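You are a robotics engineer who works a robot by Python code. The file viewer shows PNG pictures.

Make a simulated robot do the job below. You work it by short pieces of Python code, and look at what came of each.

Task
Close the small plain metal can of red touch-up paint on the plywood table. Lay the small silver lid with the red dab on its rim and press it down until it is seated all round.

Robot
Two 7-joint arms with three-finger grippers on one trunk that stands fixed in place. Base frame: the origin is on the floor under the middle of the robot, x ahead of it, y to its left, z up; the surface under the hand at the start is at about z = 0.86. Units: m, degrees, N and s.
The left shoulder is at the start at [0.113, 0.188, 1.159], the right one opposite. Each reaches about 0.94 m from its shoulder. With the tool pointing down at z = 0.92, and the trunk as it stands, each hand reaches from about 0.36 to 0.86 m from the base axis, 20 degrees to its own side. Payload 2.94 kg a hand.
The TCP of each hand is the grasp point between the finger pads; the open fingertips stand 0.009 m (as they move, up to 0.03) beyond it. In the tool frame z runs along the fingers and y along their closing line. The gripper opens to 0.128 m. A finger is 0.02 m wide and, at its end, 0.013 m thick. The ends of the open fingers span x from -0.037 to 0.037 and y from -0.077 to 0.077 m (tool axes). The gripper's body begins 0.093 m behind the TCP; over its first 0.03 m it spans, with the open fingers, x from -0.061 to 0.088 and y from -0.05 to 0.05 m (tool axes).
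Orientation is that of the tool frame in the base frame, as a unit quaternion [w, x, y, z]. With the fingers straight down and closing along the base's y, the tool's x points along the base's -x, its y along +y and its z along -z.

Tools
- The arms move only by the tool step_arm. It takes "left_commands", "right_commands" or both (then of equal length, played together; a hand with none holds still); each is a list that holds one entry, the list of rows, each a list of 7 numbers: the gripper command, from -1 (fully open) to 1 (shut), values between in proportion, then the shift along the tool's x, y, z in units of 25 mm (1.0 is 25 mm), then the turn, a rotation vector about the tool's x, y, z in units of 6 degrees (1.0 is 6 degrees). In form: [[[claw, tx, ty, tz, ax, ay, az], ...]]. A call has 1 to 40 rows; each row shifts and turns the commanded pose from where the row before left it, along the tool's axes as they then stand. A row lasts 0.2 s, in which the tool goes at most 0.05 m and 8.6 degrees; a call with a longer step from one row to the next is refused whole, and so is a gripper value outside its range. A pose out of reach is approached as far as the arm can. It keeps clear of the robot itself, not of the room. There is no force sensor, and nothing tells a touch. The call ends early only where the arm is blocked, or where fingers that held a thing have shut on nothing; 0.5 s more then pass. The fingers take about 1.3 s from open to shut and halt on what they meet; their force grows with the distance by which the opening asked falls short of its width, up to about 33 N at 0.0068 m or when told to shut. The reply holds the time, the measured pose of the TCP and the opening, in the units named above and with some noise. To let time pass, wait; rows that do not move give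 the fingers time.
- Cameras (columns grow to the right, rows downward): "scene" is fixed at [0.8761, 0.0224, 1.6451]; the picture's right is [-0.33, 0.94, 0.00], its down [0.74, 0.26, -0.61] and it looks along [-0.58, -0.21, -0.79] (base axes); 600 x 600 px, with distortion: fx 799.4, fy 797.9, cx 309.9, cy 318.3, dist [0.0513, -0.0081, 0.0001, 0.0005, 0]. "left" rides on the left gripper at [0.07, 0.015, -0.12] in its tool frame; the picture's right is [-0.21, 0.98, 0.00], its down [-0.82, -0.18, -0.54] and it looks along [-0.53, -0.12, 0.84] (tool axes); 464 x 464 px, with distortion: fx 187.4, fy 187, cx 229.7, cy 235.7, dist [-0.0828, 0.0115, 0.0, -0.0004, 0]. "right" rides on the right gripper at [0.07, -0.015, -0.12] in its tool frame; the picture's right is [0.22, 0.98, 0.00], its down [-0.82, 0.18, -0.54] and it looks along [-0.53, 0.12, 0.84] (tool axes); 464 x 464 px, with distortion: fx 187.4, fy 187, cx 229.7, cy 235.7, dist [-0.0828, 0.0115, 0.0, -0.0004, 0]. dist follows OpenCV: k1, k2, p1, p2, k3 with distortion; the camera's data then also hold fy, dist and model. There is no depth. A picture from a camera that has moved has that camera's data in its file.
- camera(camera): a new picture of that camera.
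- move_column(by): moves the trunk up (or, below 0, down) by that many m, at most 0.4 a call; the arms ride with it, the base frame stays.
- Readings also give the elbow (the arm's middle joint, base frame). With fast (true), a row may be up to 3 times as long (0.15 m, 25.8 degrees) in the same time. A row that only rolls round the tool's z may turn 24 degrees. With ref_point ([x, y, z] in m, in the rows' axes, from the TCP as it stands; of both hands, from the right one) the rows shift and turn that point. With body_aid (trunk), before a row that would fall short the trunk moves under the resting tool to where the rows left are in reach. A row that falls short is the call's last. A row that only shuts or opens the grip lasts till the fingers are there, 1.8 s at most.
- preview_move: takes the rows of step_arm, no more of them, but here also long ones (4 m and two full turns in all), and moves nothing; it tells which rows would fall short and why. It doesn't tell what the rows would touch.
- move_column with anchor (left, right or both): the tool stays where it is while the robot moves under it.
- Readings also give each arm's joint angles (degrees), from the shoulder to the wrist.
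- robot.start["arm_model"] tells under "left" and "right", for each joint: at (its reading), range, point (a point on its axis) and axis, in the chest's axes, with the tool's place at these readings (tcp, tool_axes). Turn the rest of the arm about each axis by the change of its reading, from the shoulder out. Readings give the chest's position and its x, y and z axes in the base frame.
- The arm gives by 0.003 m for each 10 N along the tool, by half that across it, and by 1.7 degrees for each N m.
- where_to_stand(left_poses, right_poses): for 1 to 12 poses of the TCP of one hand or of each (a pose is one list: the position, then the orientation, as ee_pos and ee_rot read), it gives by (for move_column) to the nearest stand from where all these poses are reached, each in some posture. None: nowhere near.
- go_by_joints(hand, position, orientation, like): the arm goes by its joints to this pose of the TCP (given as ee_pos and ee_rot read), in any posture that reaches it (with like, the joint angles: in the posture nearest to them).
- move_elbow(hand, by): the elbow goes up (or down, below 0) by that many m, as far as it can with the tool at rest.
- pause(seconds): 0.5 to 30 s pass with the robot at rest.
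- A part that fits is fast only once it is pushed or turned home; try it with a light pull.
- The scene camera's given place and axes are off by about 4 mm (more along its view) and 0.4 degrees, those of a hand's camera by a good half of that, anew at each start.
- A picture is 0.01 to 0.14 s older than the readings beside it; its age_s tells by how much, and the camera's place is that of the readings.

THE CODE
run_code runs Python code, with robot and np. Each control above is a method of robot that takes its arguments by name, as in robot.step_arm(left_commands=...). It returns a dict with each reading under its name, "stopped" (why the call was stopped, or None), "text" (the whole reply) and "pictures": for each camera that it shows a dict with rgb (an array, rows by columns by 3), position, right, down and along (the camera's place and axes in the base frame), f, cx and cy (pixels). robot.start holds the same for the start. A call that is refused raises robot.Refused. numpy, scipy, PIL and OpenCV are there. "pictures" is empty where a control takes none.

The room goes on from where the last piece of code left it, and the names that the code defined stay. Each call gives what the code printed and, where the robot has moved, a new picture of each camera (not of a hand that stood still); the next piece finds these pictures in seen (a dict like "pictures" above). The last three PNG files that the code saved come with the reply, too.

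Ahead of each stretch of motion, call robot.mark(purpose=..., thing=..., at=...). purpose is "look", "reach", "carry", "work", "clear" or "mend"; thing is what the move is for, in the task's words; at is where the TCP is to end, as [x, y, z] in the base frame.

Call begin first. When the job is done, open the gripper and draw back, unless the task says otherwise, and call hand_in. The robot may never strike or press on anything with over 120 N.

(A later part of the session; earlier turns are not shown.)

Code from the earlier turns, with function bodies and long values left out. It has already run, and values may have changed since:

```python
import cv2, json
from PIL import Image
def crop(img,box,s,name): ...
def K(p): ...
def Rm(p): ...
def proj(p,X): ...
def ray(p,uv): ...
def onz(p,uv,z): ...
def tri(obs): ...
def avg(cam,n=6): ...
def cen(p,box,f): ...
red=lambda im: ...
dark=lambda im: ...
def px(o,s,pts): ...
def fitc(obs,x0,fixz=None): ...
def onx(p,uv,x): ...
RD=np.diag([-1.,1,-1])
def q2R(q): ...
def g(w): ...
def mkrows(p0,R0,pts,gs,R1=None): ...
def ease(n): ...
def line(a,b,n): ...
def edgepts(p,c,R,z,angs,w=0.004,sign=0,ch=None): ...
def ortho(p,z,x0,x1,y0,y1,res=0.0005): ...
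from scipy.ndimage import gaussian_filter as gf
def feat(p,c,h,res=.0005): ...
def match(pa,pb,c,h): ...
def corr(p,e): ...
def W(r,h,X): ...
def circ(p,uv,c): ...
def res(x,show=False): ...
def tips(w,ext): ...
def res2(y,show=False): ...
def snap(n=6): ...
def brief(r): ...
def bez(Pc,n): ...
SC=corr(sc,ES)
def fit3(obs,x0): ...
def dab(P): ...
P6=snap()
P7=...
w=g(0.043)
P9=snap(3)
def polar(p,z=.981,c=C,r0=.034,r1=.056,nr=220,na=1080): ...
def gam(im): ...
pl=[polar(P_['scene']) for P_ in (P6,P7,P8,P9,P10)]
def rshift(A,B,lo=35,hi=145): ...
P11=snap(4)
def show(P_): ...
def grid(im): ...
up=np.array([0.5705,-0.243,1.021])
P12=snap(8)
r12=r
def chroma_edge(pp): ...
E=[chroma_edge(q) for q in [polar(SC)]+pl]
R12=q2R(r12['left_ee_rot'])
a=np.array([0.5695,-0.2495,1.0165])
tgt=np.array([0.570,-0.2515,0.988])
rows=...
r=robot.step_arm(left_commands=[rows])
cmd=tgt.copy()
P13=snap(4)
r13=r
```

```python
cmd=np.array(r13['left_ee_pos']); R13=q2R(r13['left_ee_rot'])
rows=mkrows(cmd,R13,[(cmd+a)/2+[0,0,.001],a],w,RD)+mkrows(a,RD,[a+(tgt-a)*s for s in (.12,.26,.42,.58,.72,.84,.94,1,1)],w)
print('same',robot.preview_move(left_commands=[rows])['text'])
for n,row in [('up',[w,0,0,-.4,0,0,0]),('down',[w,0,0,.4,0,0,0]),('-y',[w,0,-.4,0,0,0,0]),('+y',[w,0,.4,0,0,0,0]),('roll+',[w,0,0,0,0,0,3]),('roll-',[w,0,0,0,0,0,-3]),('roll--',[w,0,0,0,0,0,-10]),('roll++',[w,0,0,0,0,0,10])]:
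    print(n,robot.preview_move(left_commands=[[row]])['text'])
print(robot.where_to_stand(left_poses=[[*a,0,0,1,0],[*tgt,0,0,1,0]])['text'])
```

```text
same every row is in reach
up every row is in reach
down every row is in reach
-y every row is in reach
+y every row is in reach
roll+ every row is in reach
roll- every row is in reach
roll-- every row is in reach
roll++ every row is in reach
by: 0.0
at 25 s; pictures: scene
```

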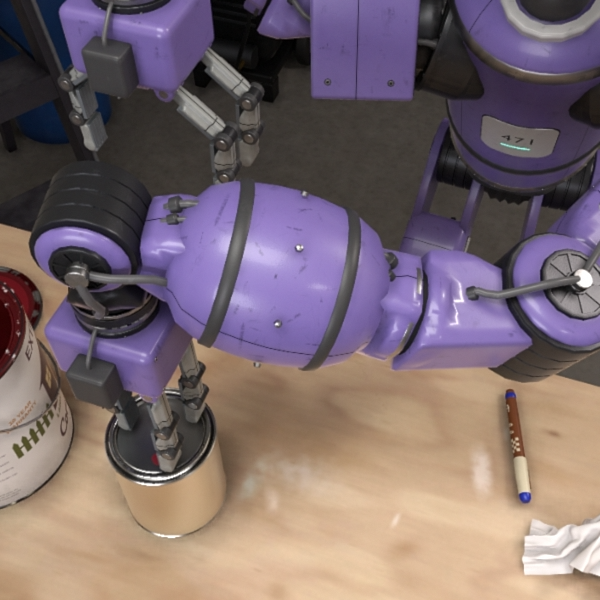

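```python
a=np.array([0.5695,-0.2495,1.015])
rows=mkrows(cmd,R13,[(cmd+a)/2,a],w,RD)+mkrows(a,RD,[a+(tgt-a)*s for s in (.12,.26,.42,.58,.72,.84,.94,1,1)],w)
robot.mark(purpose="work",thing="press the small silver lid down on the other side of its rim",at=[0.570,-0.2495,1.009])
r=robot.step_arm(left_commands=[rows]); print(r['text']); cmd=tgt.copy()
P14=snap(4); r14=r; print(P14['left']['position'])
show(P14)
pl.append(polar(P14['scene']));print(rshift(pl[-2],pl[-1]))
Image.fromarray(np.vstack([grid(gam(pl[-2])),grid(gam(pl[-1])),grid(polar(P12['left'])),grid(polar(P14['left']))])).save('c.png')
```

```text
t: 26.9
left_ee_pos: [0.57, -0.2492, 1.0117]
left_ee_rot: [0.004, -0.001, 1.0, 0.0]
left_opening: 0.043
left_joint angles: [124.8, 9.5, -56.8, 58.5, 79.5, -105.7, 74.1]
left_elbow: [0.4535, 0.0539, 1.1617]
right_ee_pos: [0.3904, -0.2894, 1.1633]
right_ee_rot: [0.001, -0.001, 1.0, -0.001]
right_opening: 0.1279
right_joint angles: [50.5, 118.7, 14.8, 119.7, -50.5, 102.7, -132.5]
right_elbow: [0.1565, -0.516, 1.307]
left joints allow a turn about the tool's z of: [20.0, -100.0]
trunk travel left (down, up): [-0.353, 0.194]
chest position: [0.061, 0.0013, 1.1457]
chest axes: [[0.8512, -0.0009, -0.5248], [0.0, 1.0, -0.0017], [0.5248, 0.0014, 0.8512]]
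[ 0.5032 -0.2337  1.1294]
[(-173, -0.2), (-158, 0.1), (-128, 0.0), (-68, 0.0), (-53, 0.0), (-38, 0.0), (-23, 0.0), (-8, -0.1), (7, 0.0), (22, -0.1), (37, -0.2), (52, 0.1), (67, 0.0), (82, -0.1), (97, -0.1), (112, 0.0), (127, 0.0)]
at 27 s; pictures: scene, right, left, a.png, b.png, c.png
```

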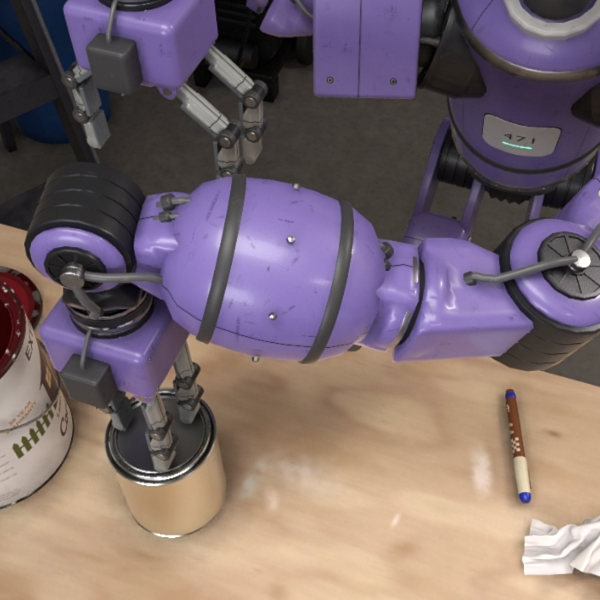

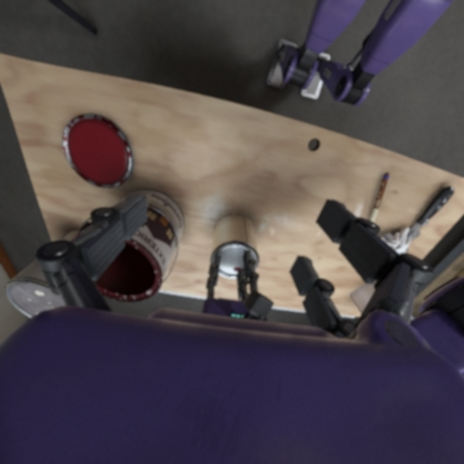

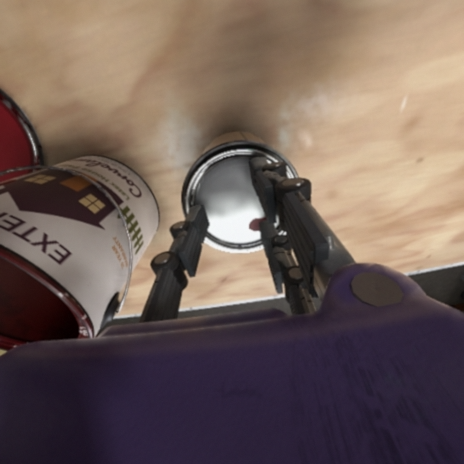

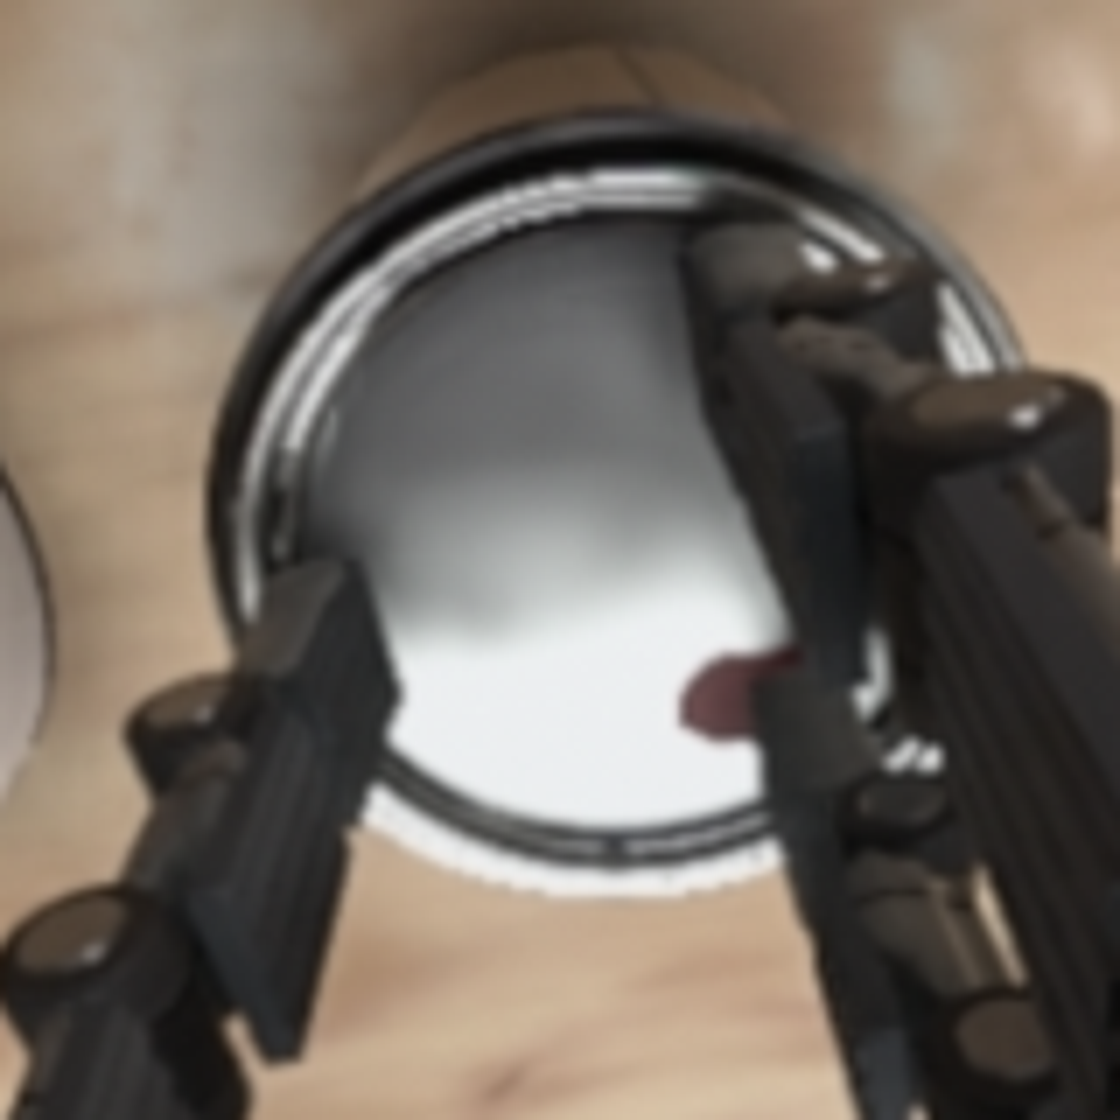

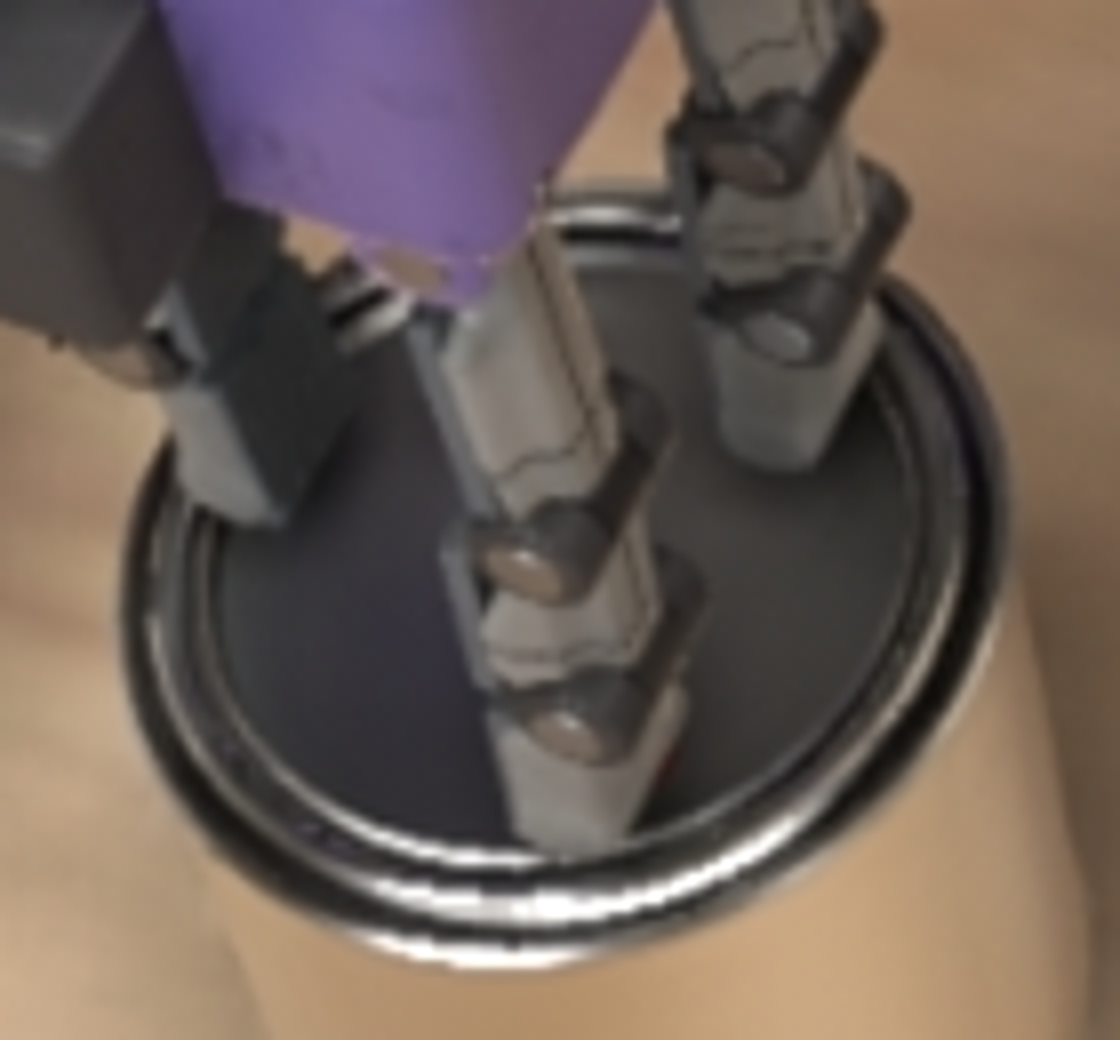

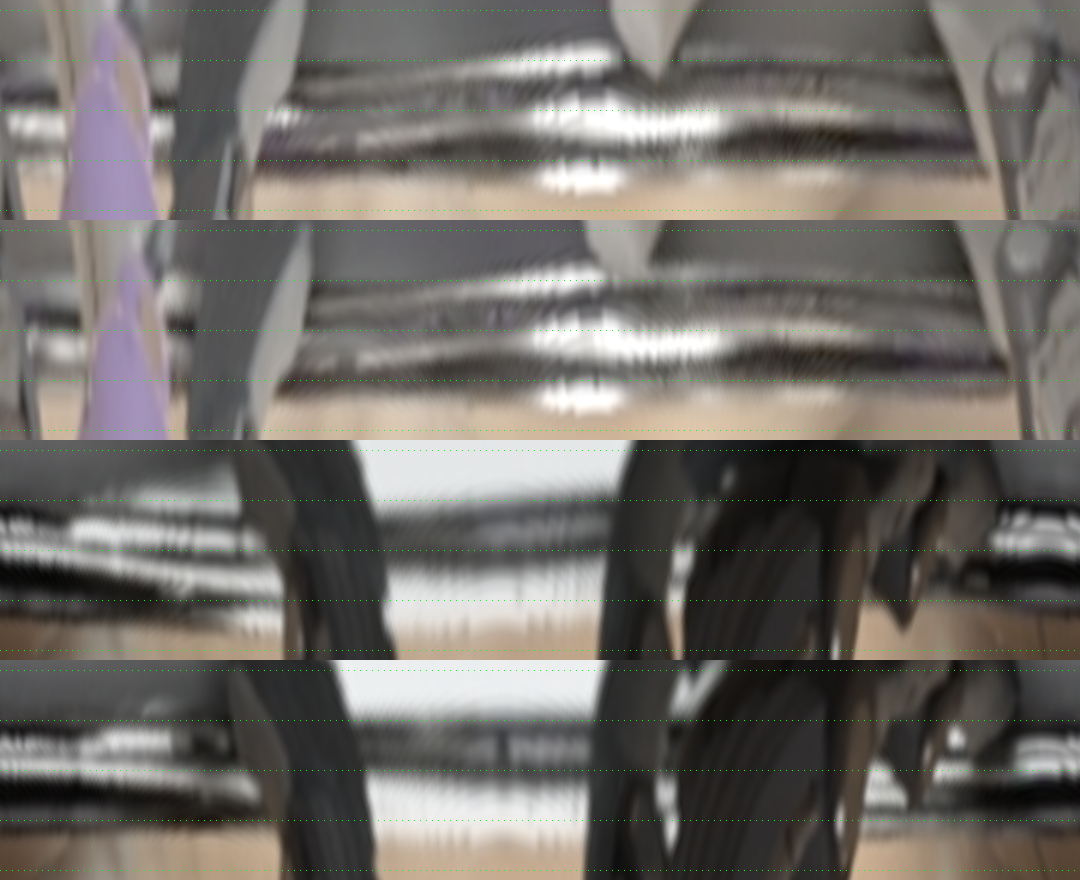

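```python
b=np.array([0.5698,-0.2412,1.0055])
pts=[[.570,-.2512,.994],[.570,-.2505,1.003],[.570,-.250,1.012],[.570,-.249,1.017],[.570,-.246,1.018],[.570,-.243,1.018],[.5698,-.2412,1.017]]
gs=[w,w,w]+[g(.108)]*4
rows=mkrows(cmd,RD,pts,gs)+[[g(.108),0,0,0,0,0,0]]+mkrows(pts[-1],RD,line(pts[-1],b,3),g(.108))
robot.mark(purpose="reach",thing="edge of the small silver lid, for a light pull",at=b.tolist())
r=robot.step_arm(left_commands=[rows]); print(r['text']); cmd=b.copy()
P15=snap(6); r15=r; print(P15['left']['position'],P6['left']['position'])
show(P15)
pl.append(polar(P15['scene']));print(rshift(pl[0],pl[-1]))
print(dab(P15),dab(P6))
Image.fromarray(np.vstack([grid(gam(pl[0])),grid(gam(pl[-1])),grid(polar(P6['left'])),grid(polar(P15['left']))])).save('c.png')
```

```text
t: 27.7
left_ee_pos: [0.573, -0.2504, 1.0148]
left_ee_rot: [0.006, -0.001, 1.0, -0.002]
left_opening: 0.042
left_joint angles: [124.9, 9.7, -56.5, 58.8, 79.2, -105.7, 74.2]
left_elbow: [0.4545, 0.0542, 1.165]
right_ee_pos: [0.3911, -0.2907, 1.1626]
right_ee_rot: [-0.001, 0.0, 1.0, 0.0]
right_opening: 0.1279
right_joint angles: [50.6, 118.7, 14.8, 119.6, -50.4, 102.8, -132.5]
right_elbow: [0.1547, -0.5127, 1.3051]
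left joints allow a turn about the tool's z of: [0.0, -100.0]
trunk travel left (down, up): [-0.353, 0.194]
chest position: [0.063, -0.0006, 1.1479]
chest axes: [[0.8498, -0.0003, -0.5271], [0.0, 1.0, -0.0005], [0.5271, 0.0004, 0.8498]]
stopped in row 2 (left hand): the arm was blocked; the commanded pose is now the measured one
[ 0.506  -0.2352  1.1296] [ 0.5035 -0.227   1.1211]
[(-68, 0.8), (-53, 0.6), (-38, 0.4), (-23, 0.4), (-8, 0.2), (7, 0.0), (22, -0.1), (37, -0.4), (52, -0.6), (142, -0.4)]
(array([ 0.5905, -0.2231,  0.9752]), [array([-4.9, -0.1]), array([ 4. , -2.7])]) (array([ 0.5937, -0.2292,  0.9787]), [array([0., 0.]), array([ 0., -0.])])
at 28 s; pictures: scene, a.png, b.png, c.png
```

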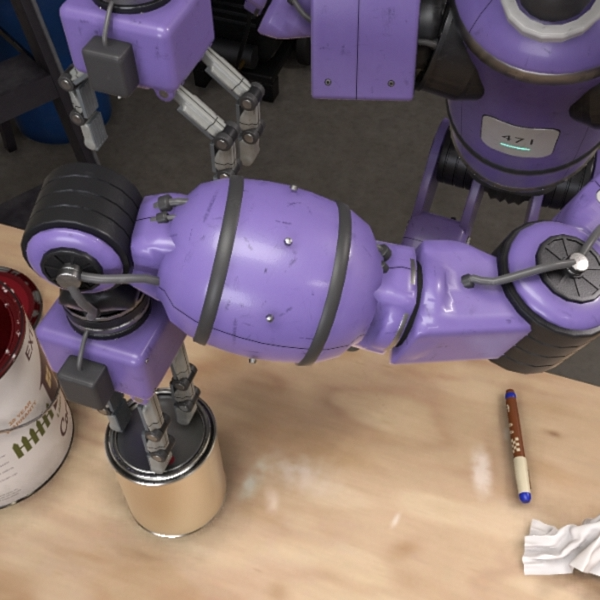

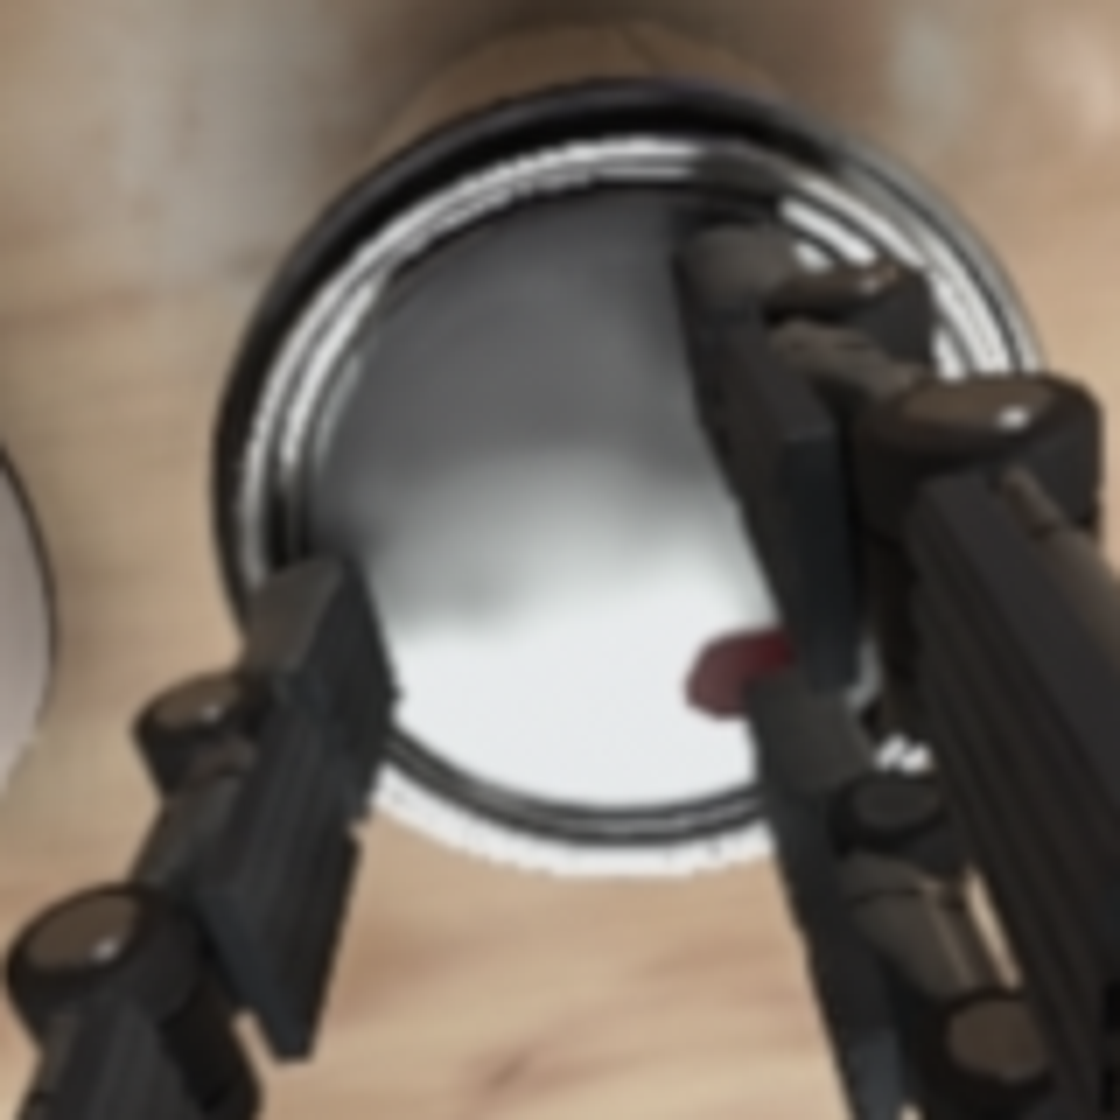

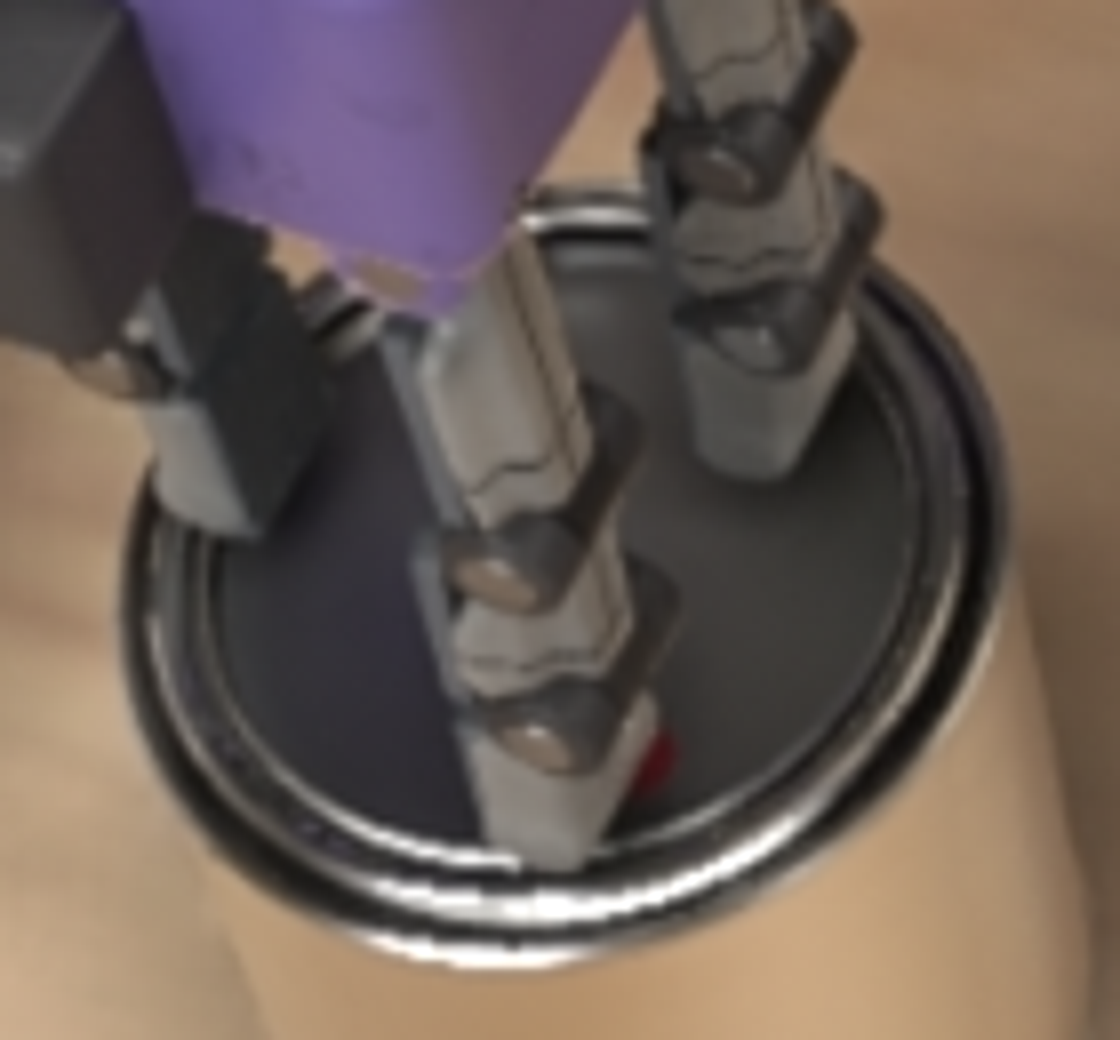

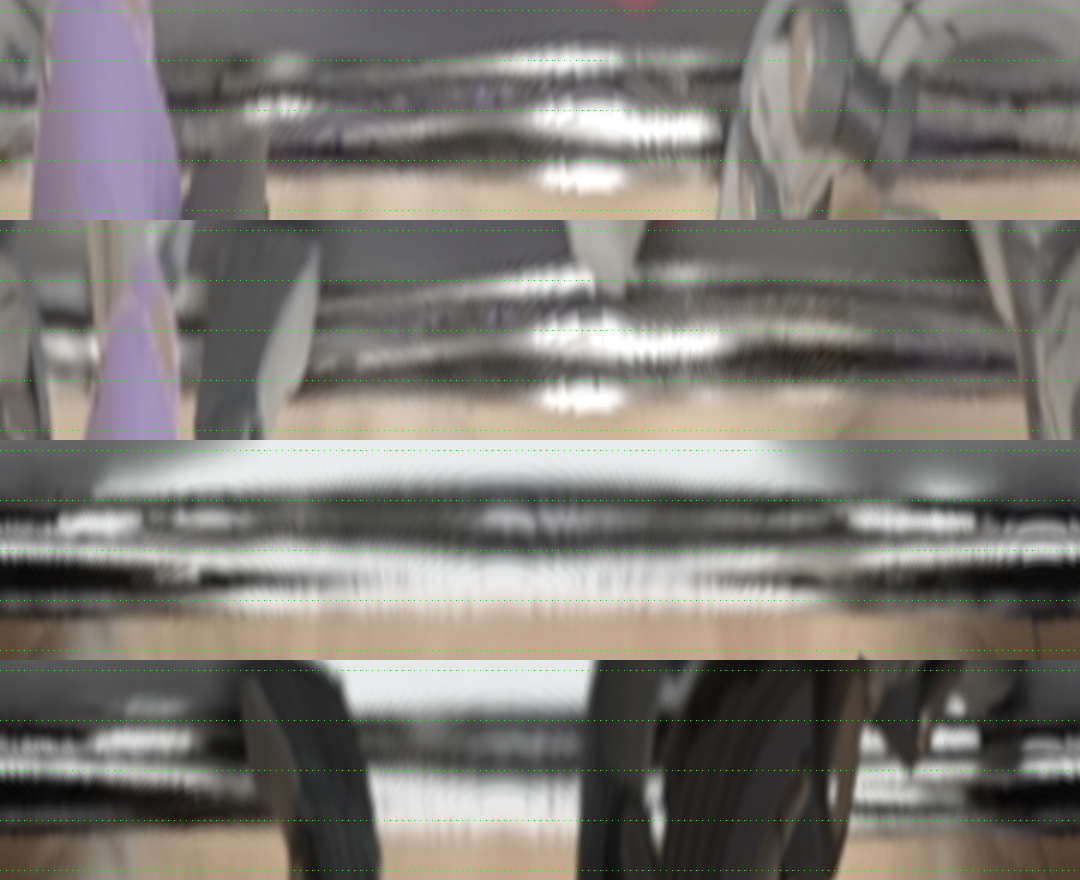

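```python
cmd=np.array(r15['left_ee_pos']); R15=q2R(r15['left_ee_rot'])
b=np.array([0.5698,-0.2408,1.007])
pts=[[.572,-.2475,1.018],[.571,-.244,1.020],[.570,-.2415,1.020],[.5698,-.2408,1.019]]
rows=mkrows(cmd,R15,pts,g(.108),RD)+[[g(.108),0,0,0,0,0,0]]+mkrows(pts[-1],RD,line(pts[-1],b,3),g(.108))
r=robot.step_arm(left_commands=[rows]); print(r['text']); cmd=b.copy()
P16=snap(6); r16=r; print(P16['left']['position'],P6['left']['position'])
show(P16)
pl.append(polar(P16['scene']));print(rshift(pl[0],pl[-1]))
print(dab(P16),dab(P6))
Image.fromarray(np.vstack([grid(gam(pl[0])),grid(gam(pl[-1])),grid(polar(P6['left'])),grid(polar(P16['left']))])).save('c.png')
```

```text
t: 29.7
left_ee_pos: [0.5694, -0.2421, 1.0021]
left_ee_rot: [-0.003, -0.001, 1.0, 0.003]
left_opening: 0.1077
left_joint angles: [124.2, 11.6, -58.5, 61.4, 81.6, -104.9, 75.4]
left_elbow: [0.4572, 0.0658, 1.1614]
right_ee_pos: [0.3922, -0.2911, 1.1626]
right_ee_rot: [-0.001, 0.0, 1.0, 0.0]
right_opening: 0.1279
right_joint angles: [50.6, 118.6, 14.8, 119.7, -50.5, 102.9, -132.4]
right_elbow: [0.1542, -0.5164, 1.3025]
left joints allow a turn about the tool's z of: [40.0, -100.0]
trunk travel left (down, up): [-0.353, 0.194]
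chest position: [0.064, 0.0004, 1.1473]
chest axes: [[0.8493, 0.0, -0.5279], [0.0, 1.0, 0.0], [0.5279, 0.0, 0.8493]]
[ 0.5048 -0.2273  1.1204] [ 0.5035 -0.227   1.1211]
[(-158, -2.5), (-113, 0.7), (-98, 0.8), (-83, 0.8), (-68, 0.7), (-53, 0.6), (-38, 0.5), (-23, 0.4), (-8, 0.2), (7, -0.1), (22, -0.2), (37, -0.3), (52, -0.6), (82, 0.5), (112, -0.6), (142, -0.4), (157, -0.3), (172, -0.2)]
(array([ 0.5923, -0.2266,  0.9788]), [array([-0.,  0.]), array([ 0., -0.])]) (array([ 0.5937, -0.2292,  0.9787]), [array([0., 0.]), array([ 0., -0.])])
at 30 s; pictures: scene, left, a.png, b.png, c.png
```

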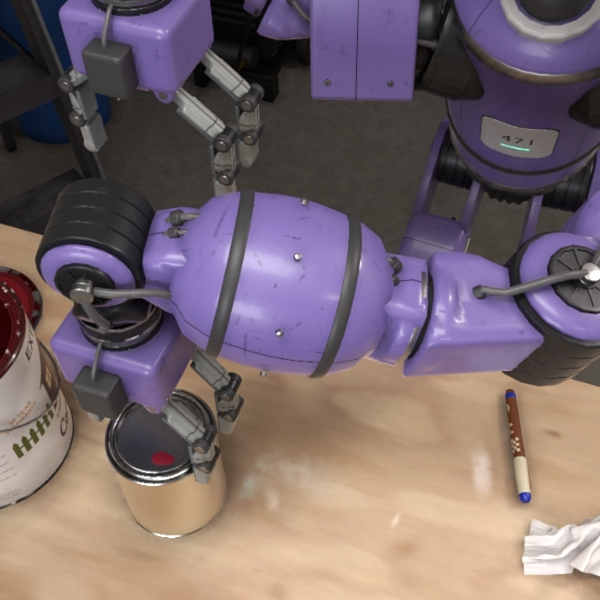

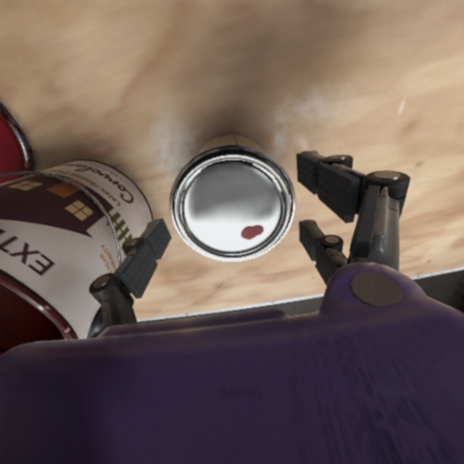

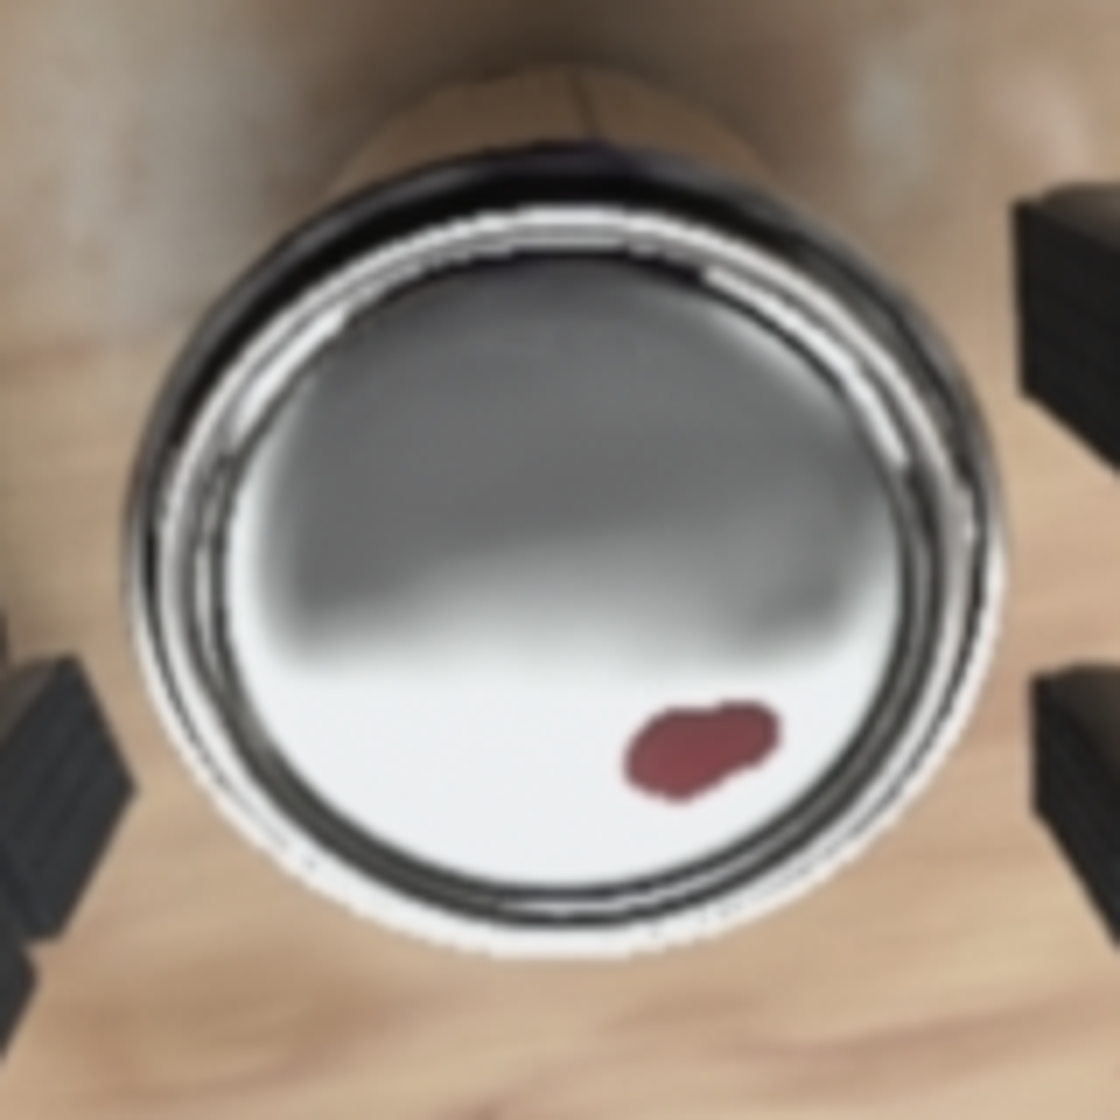

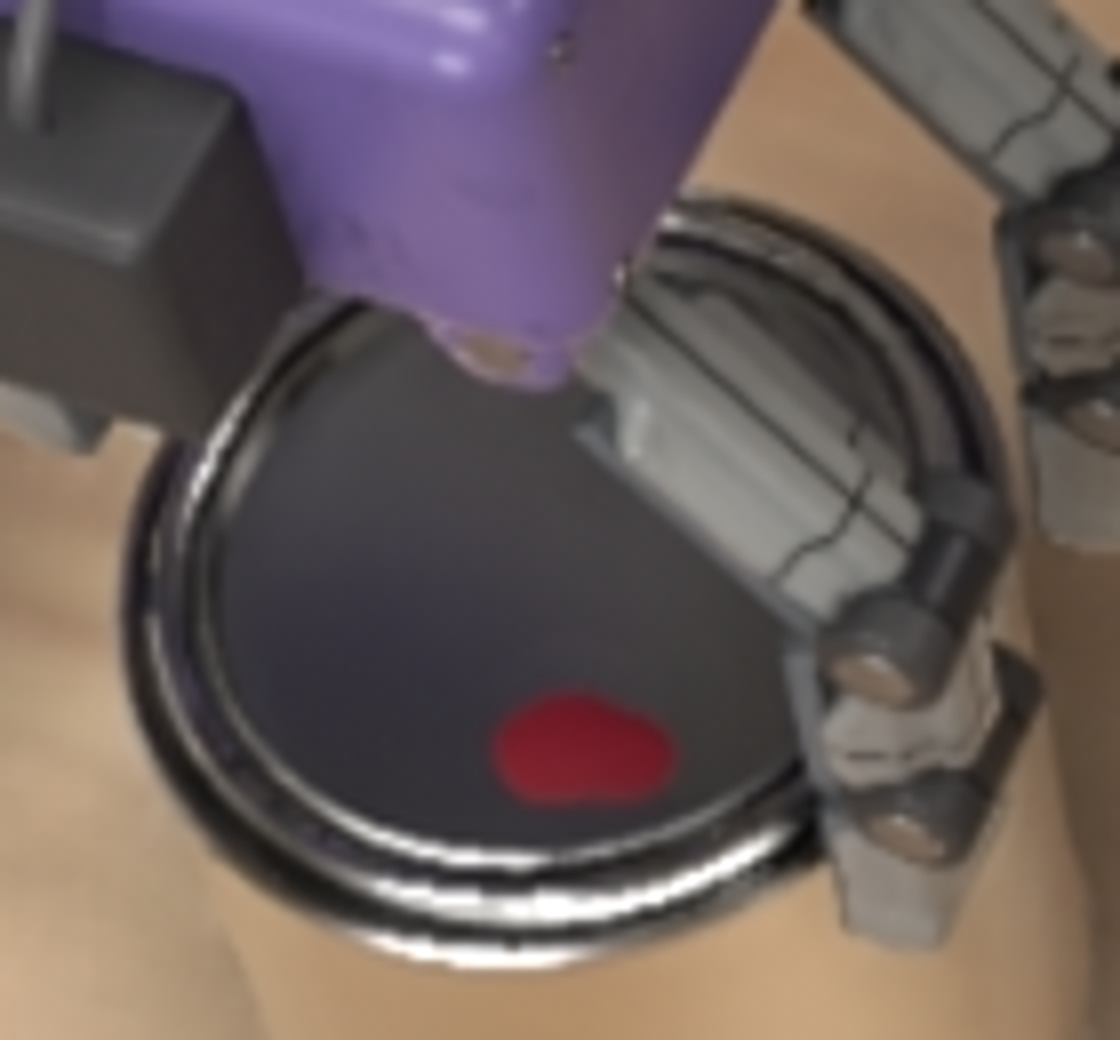

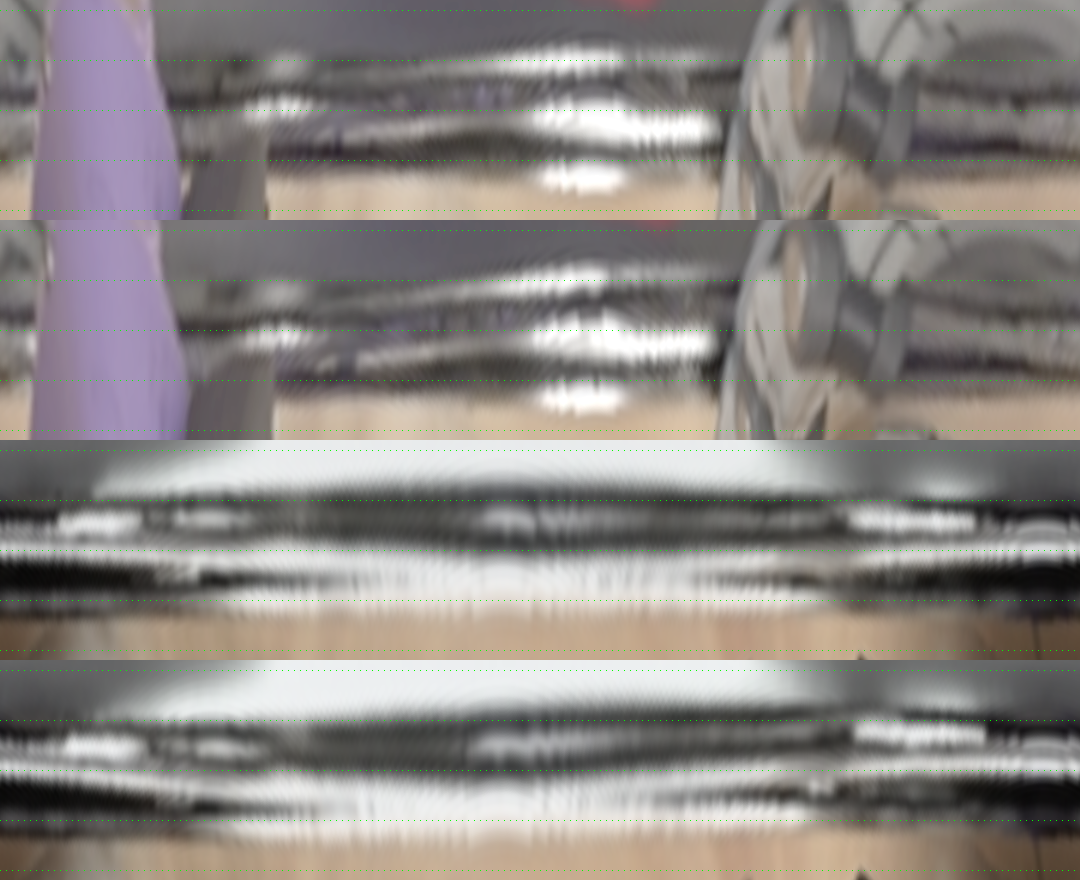

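```python
cmd=np.array(r16['left_ee_pos'])
robot.mark(purpose="work",thing="light pull on the small silver lid",at=(cmd+[0,.0005,.005]).tolist())
r=robot.step_arm(left_commands=[[[g(.087),0,.02,-.06,0,0,0],[g(.087),0,0,0,0,0,0],[g(.087),0,0,0,0,0,0],[g(.087),0,0,0,0,0,0]]]); brief(r)
P17=snap(4); r17=r; print(P17['left']['position'])
show(P17)
pl.append(polar(P17['scene']));print(rshift(pl[-2],pl[-1]))
print(dab(P17))
```

```text
None 30.6 [0.5704, -0.2404, 1.0036] [-0.003, 0.0, 1.0, 0.002] 0.0893 [0.4569, 0.0651, 1.1611] [0.3922, -0.2911, 1.1625]
[ 0.505  -0.2273  1.1222]
[(-173, 0.0), (-113, 0.1), (-98, 0.0), (-83, 0.1), (-68, 0.2), (-53, 0.1), (-38, 0.0), (-23, 0.0), (-8, 0.0), (7, 0.0), (22, 0.0), (37, 0.0), (52, 0.0), (142, -0.3), (157, 0.0), (172, 0.0)]
(array([ 0.5923, -0.2267,  0.979 ]), [array([-0.1,  0. ]), array([ 0.1, -0.1])])
at 31 s; pictures: scene, left, a.png, b.png
```

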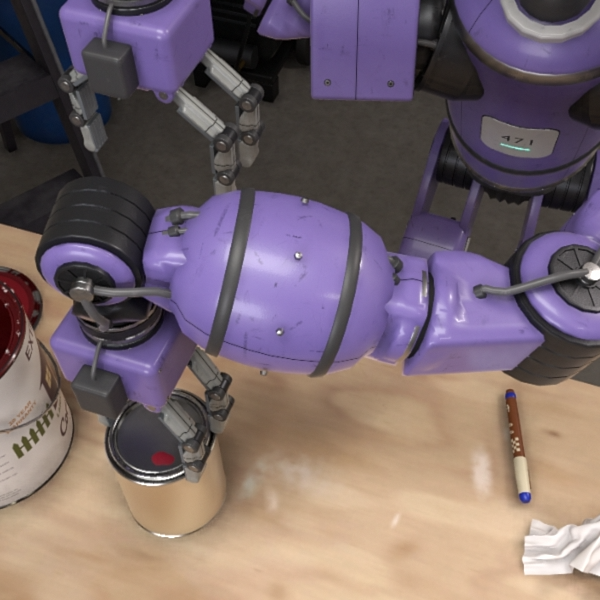

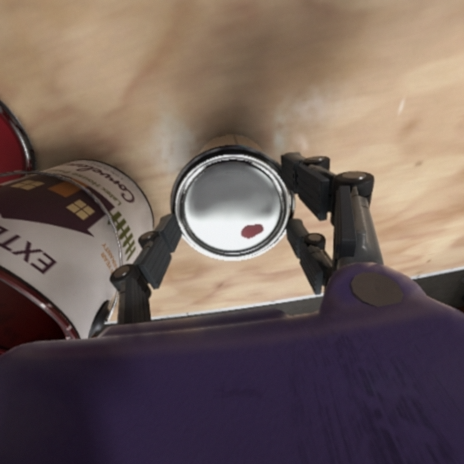

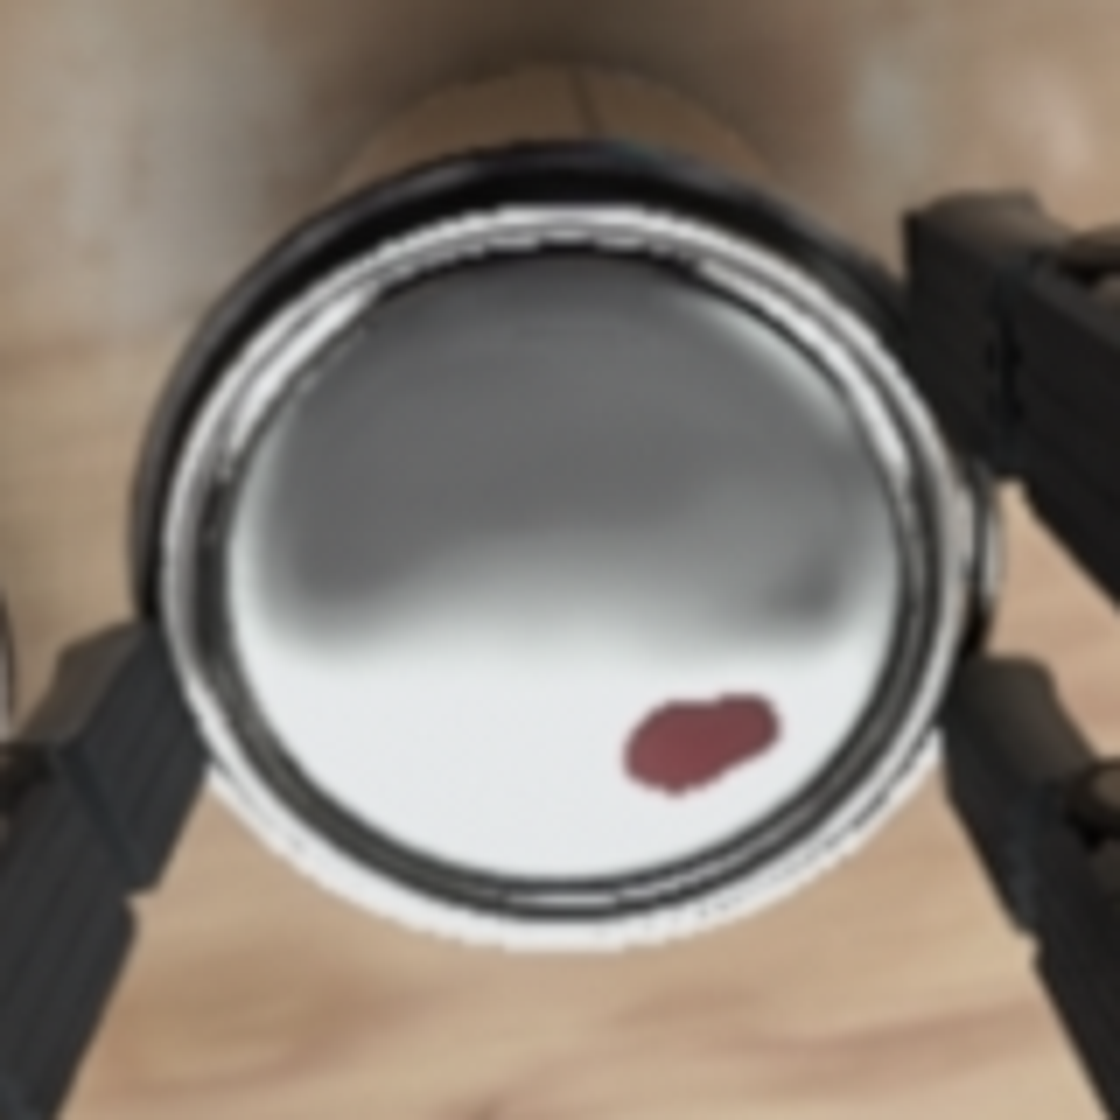

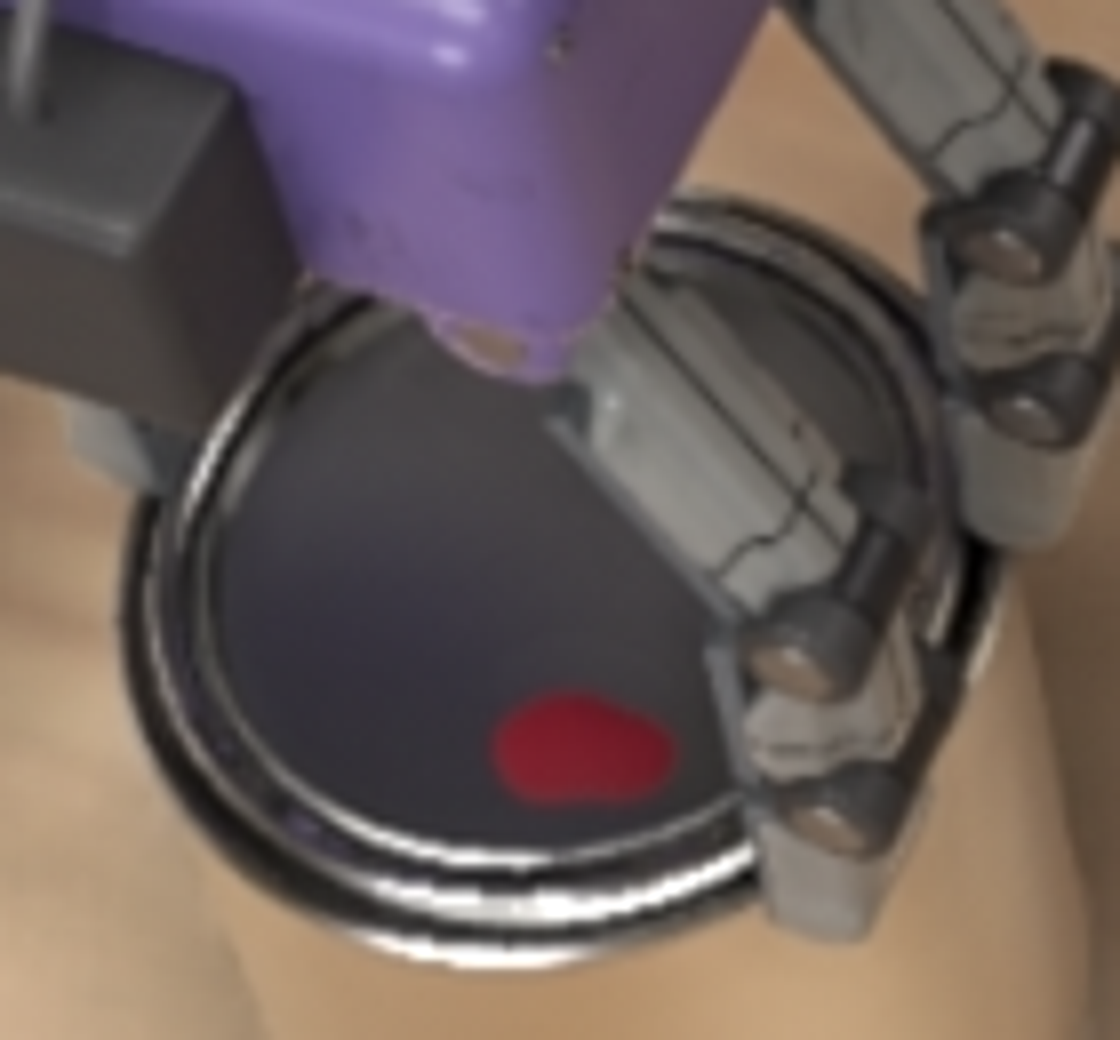

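```python
r=robot.step_arm(left_commands=[[[g(.087),0,0,-.06,0,0,0]]*2]); brief(r)
P18=snap(4); r18=r; print(P18['left']['position'])
show(P18)
pl.append(polar(P18['scene']));print(rshift(pl[-2],pl[-1]))
print(dab(P18))
def shift(Pa,Pb,box,c='scene'):
    x0,y0,x1,y1=box
    A=Pa[c]['rgb'][y0:y1,x0:x1].astype(np.float32).mean(2);B=Pb[c]['rgb'][y0:y1,x0:x1].astype(np.float32).mean(2)
    return cv2.findTransformECC(A-gf(A,3),B-gf(B,3),np.eye(2,3,dtype=np.float32),cv2.MOTION_TRANSLATION)[1][:,2]
print('base',shift(P17,P18,(130,505,215,545)),'hand',shift(P17,P18,(70,350,170,400)),'dab',shift(P17,P18,(146,446,178,468)))
```

```text
None 31.5 [0.5694, -0.2409, 1.0087] [-0.003, 0.0, 1.0, 0.002] 0.0869 [0.4552, 0.0674, 1.1621] [0.3921, -0.2912, 1.1626]
[ 0.504  -0.226   1.1272]
[(-173, -0.1), (-113, -0.8), (-98, -0.9), (-83, -0.9), (-68, -0.8), (-53, -0.7), (-38, -0.5), (-23, -0.3), (-8, -0.1), (7, 0.1), (22, 0.3), (37, 0.5), (52, 0.7), (67, -1.9), (82, -1.7), (127, 0.6), (142, 0.6), (157, 0.3), (172, 0.1)]
(array([ 0.5922, -0.2249,  0.9796]), [array([0.2, 0. ]), array([-0.2,  0.1])])
base [0.7245 0.1766] hand [-0.5617 -2.0713] dab [1.0414 0.1594]
at 31 s; pictures: scene, left, a.png, b.png
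```

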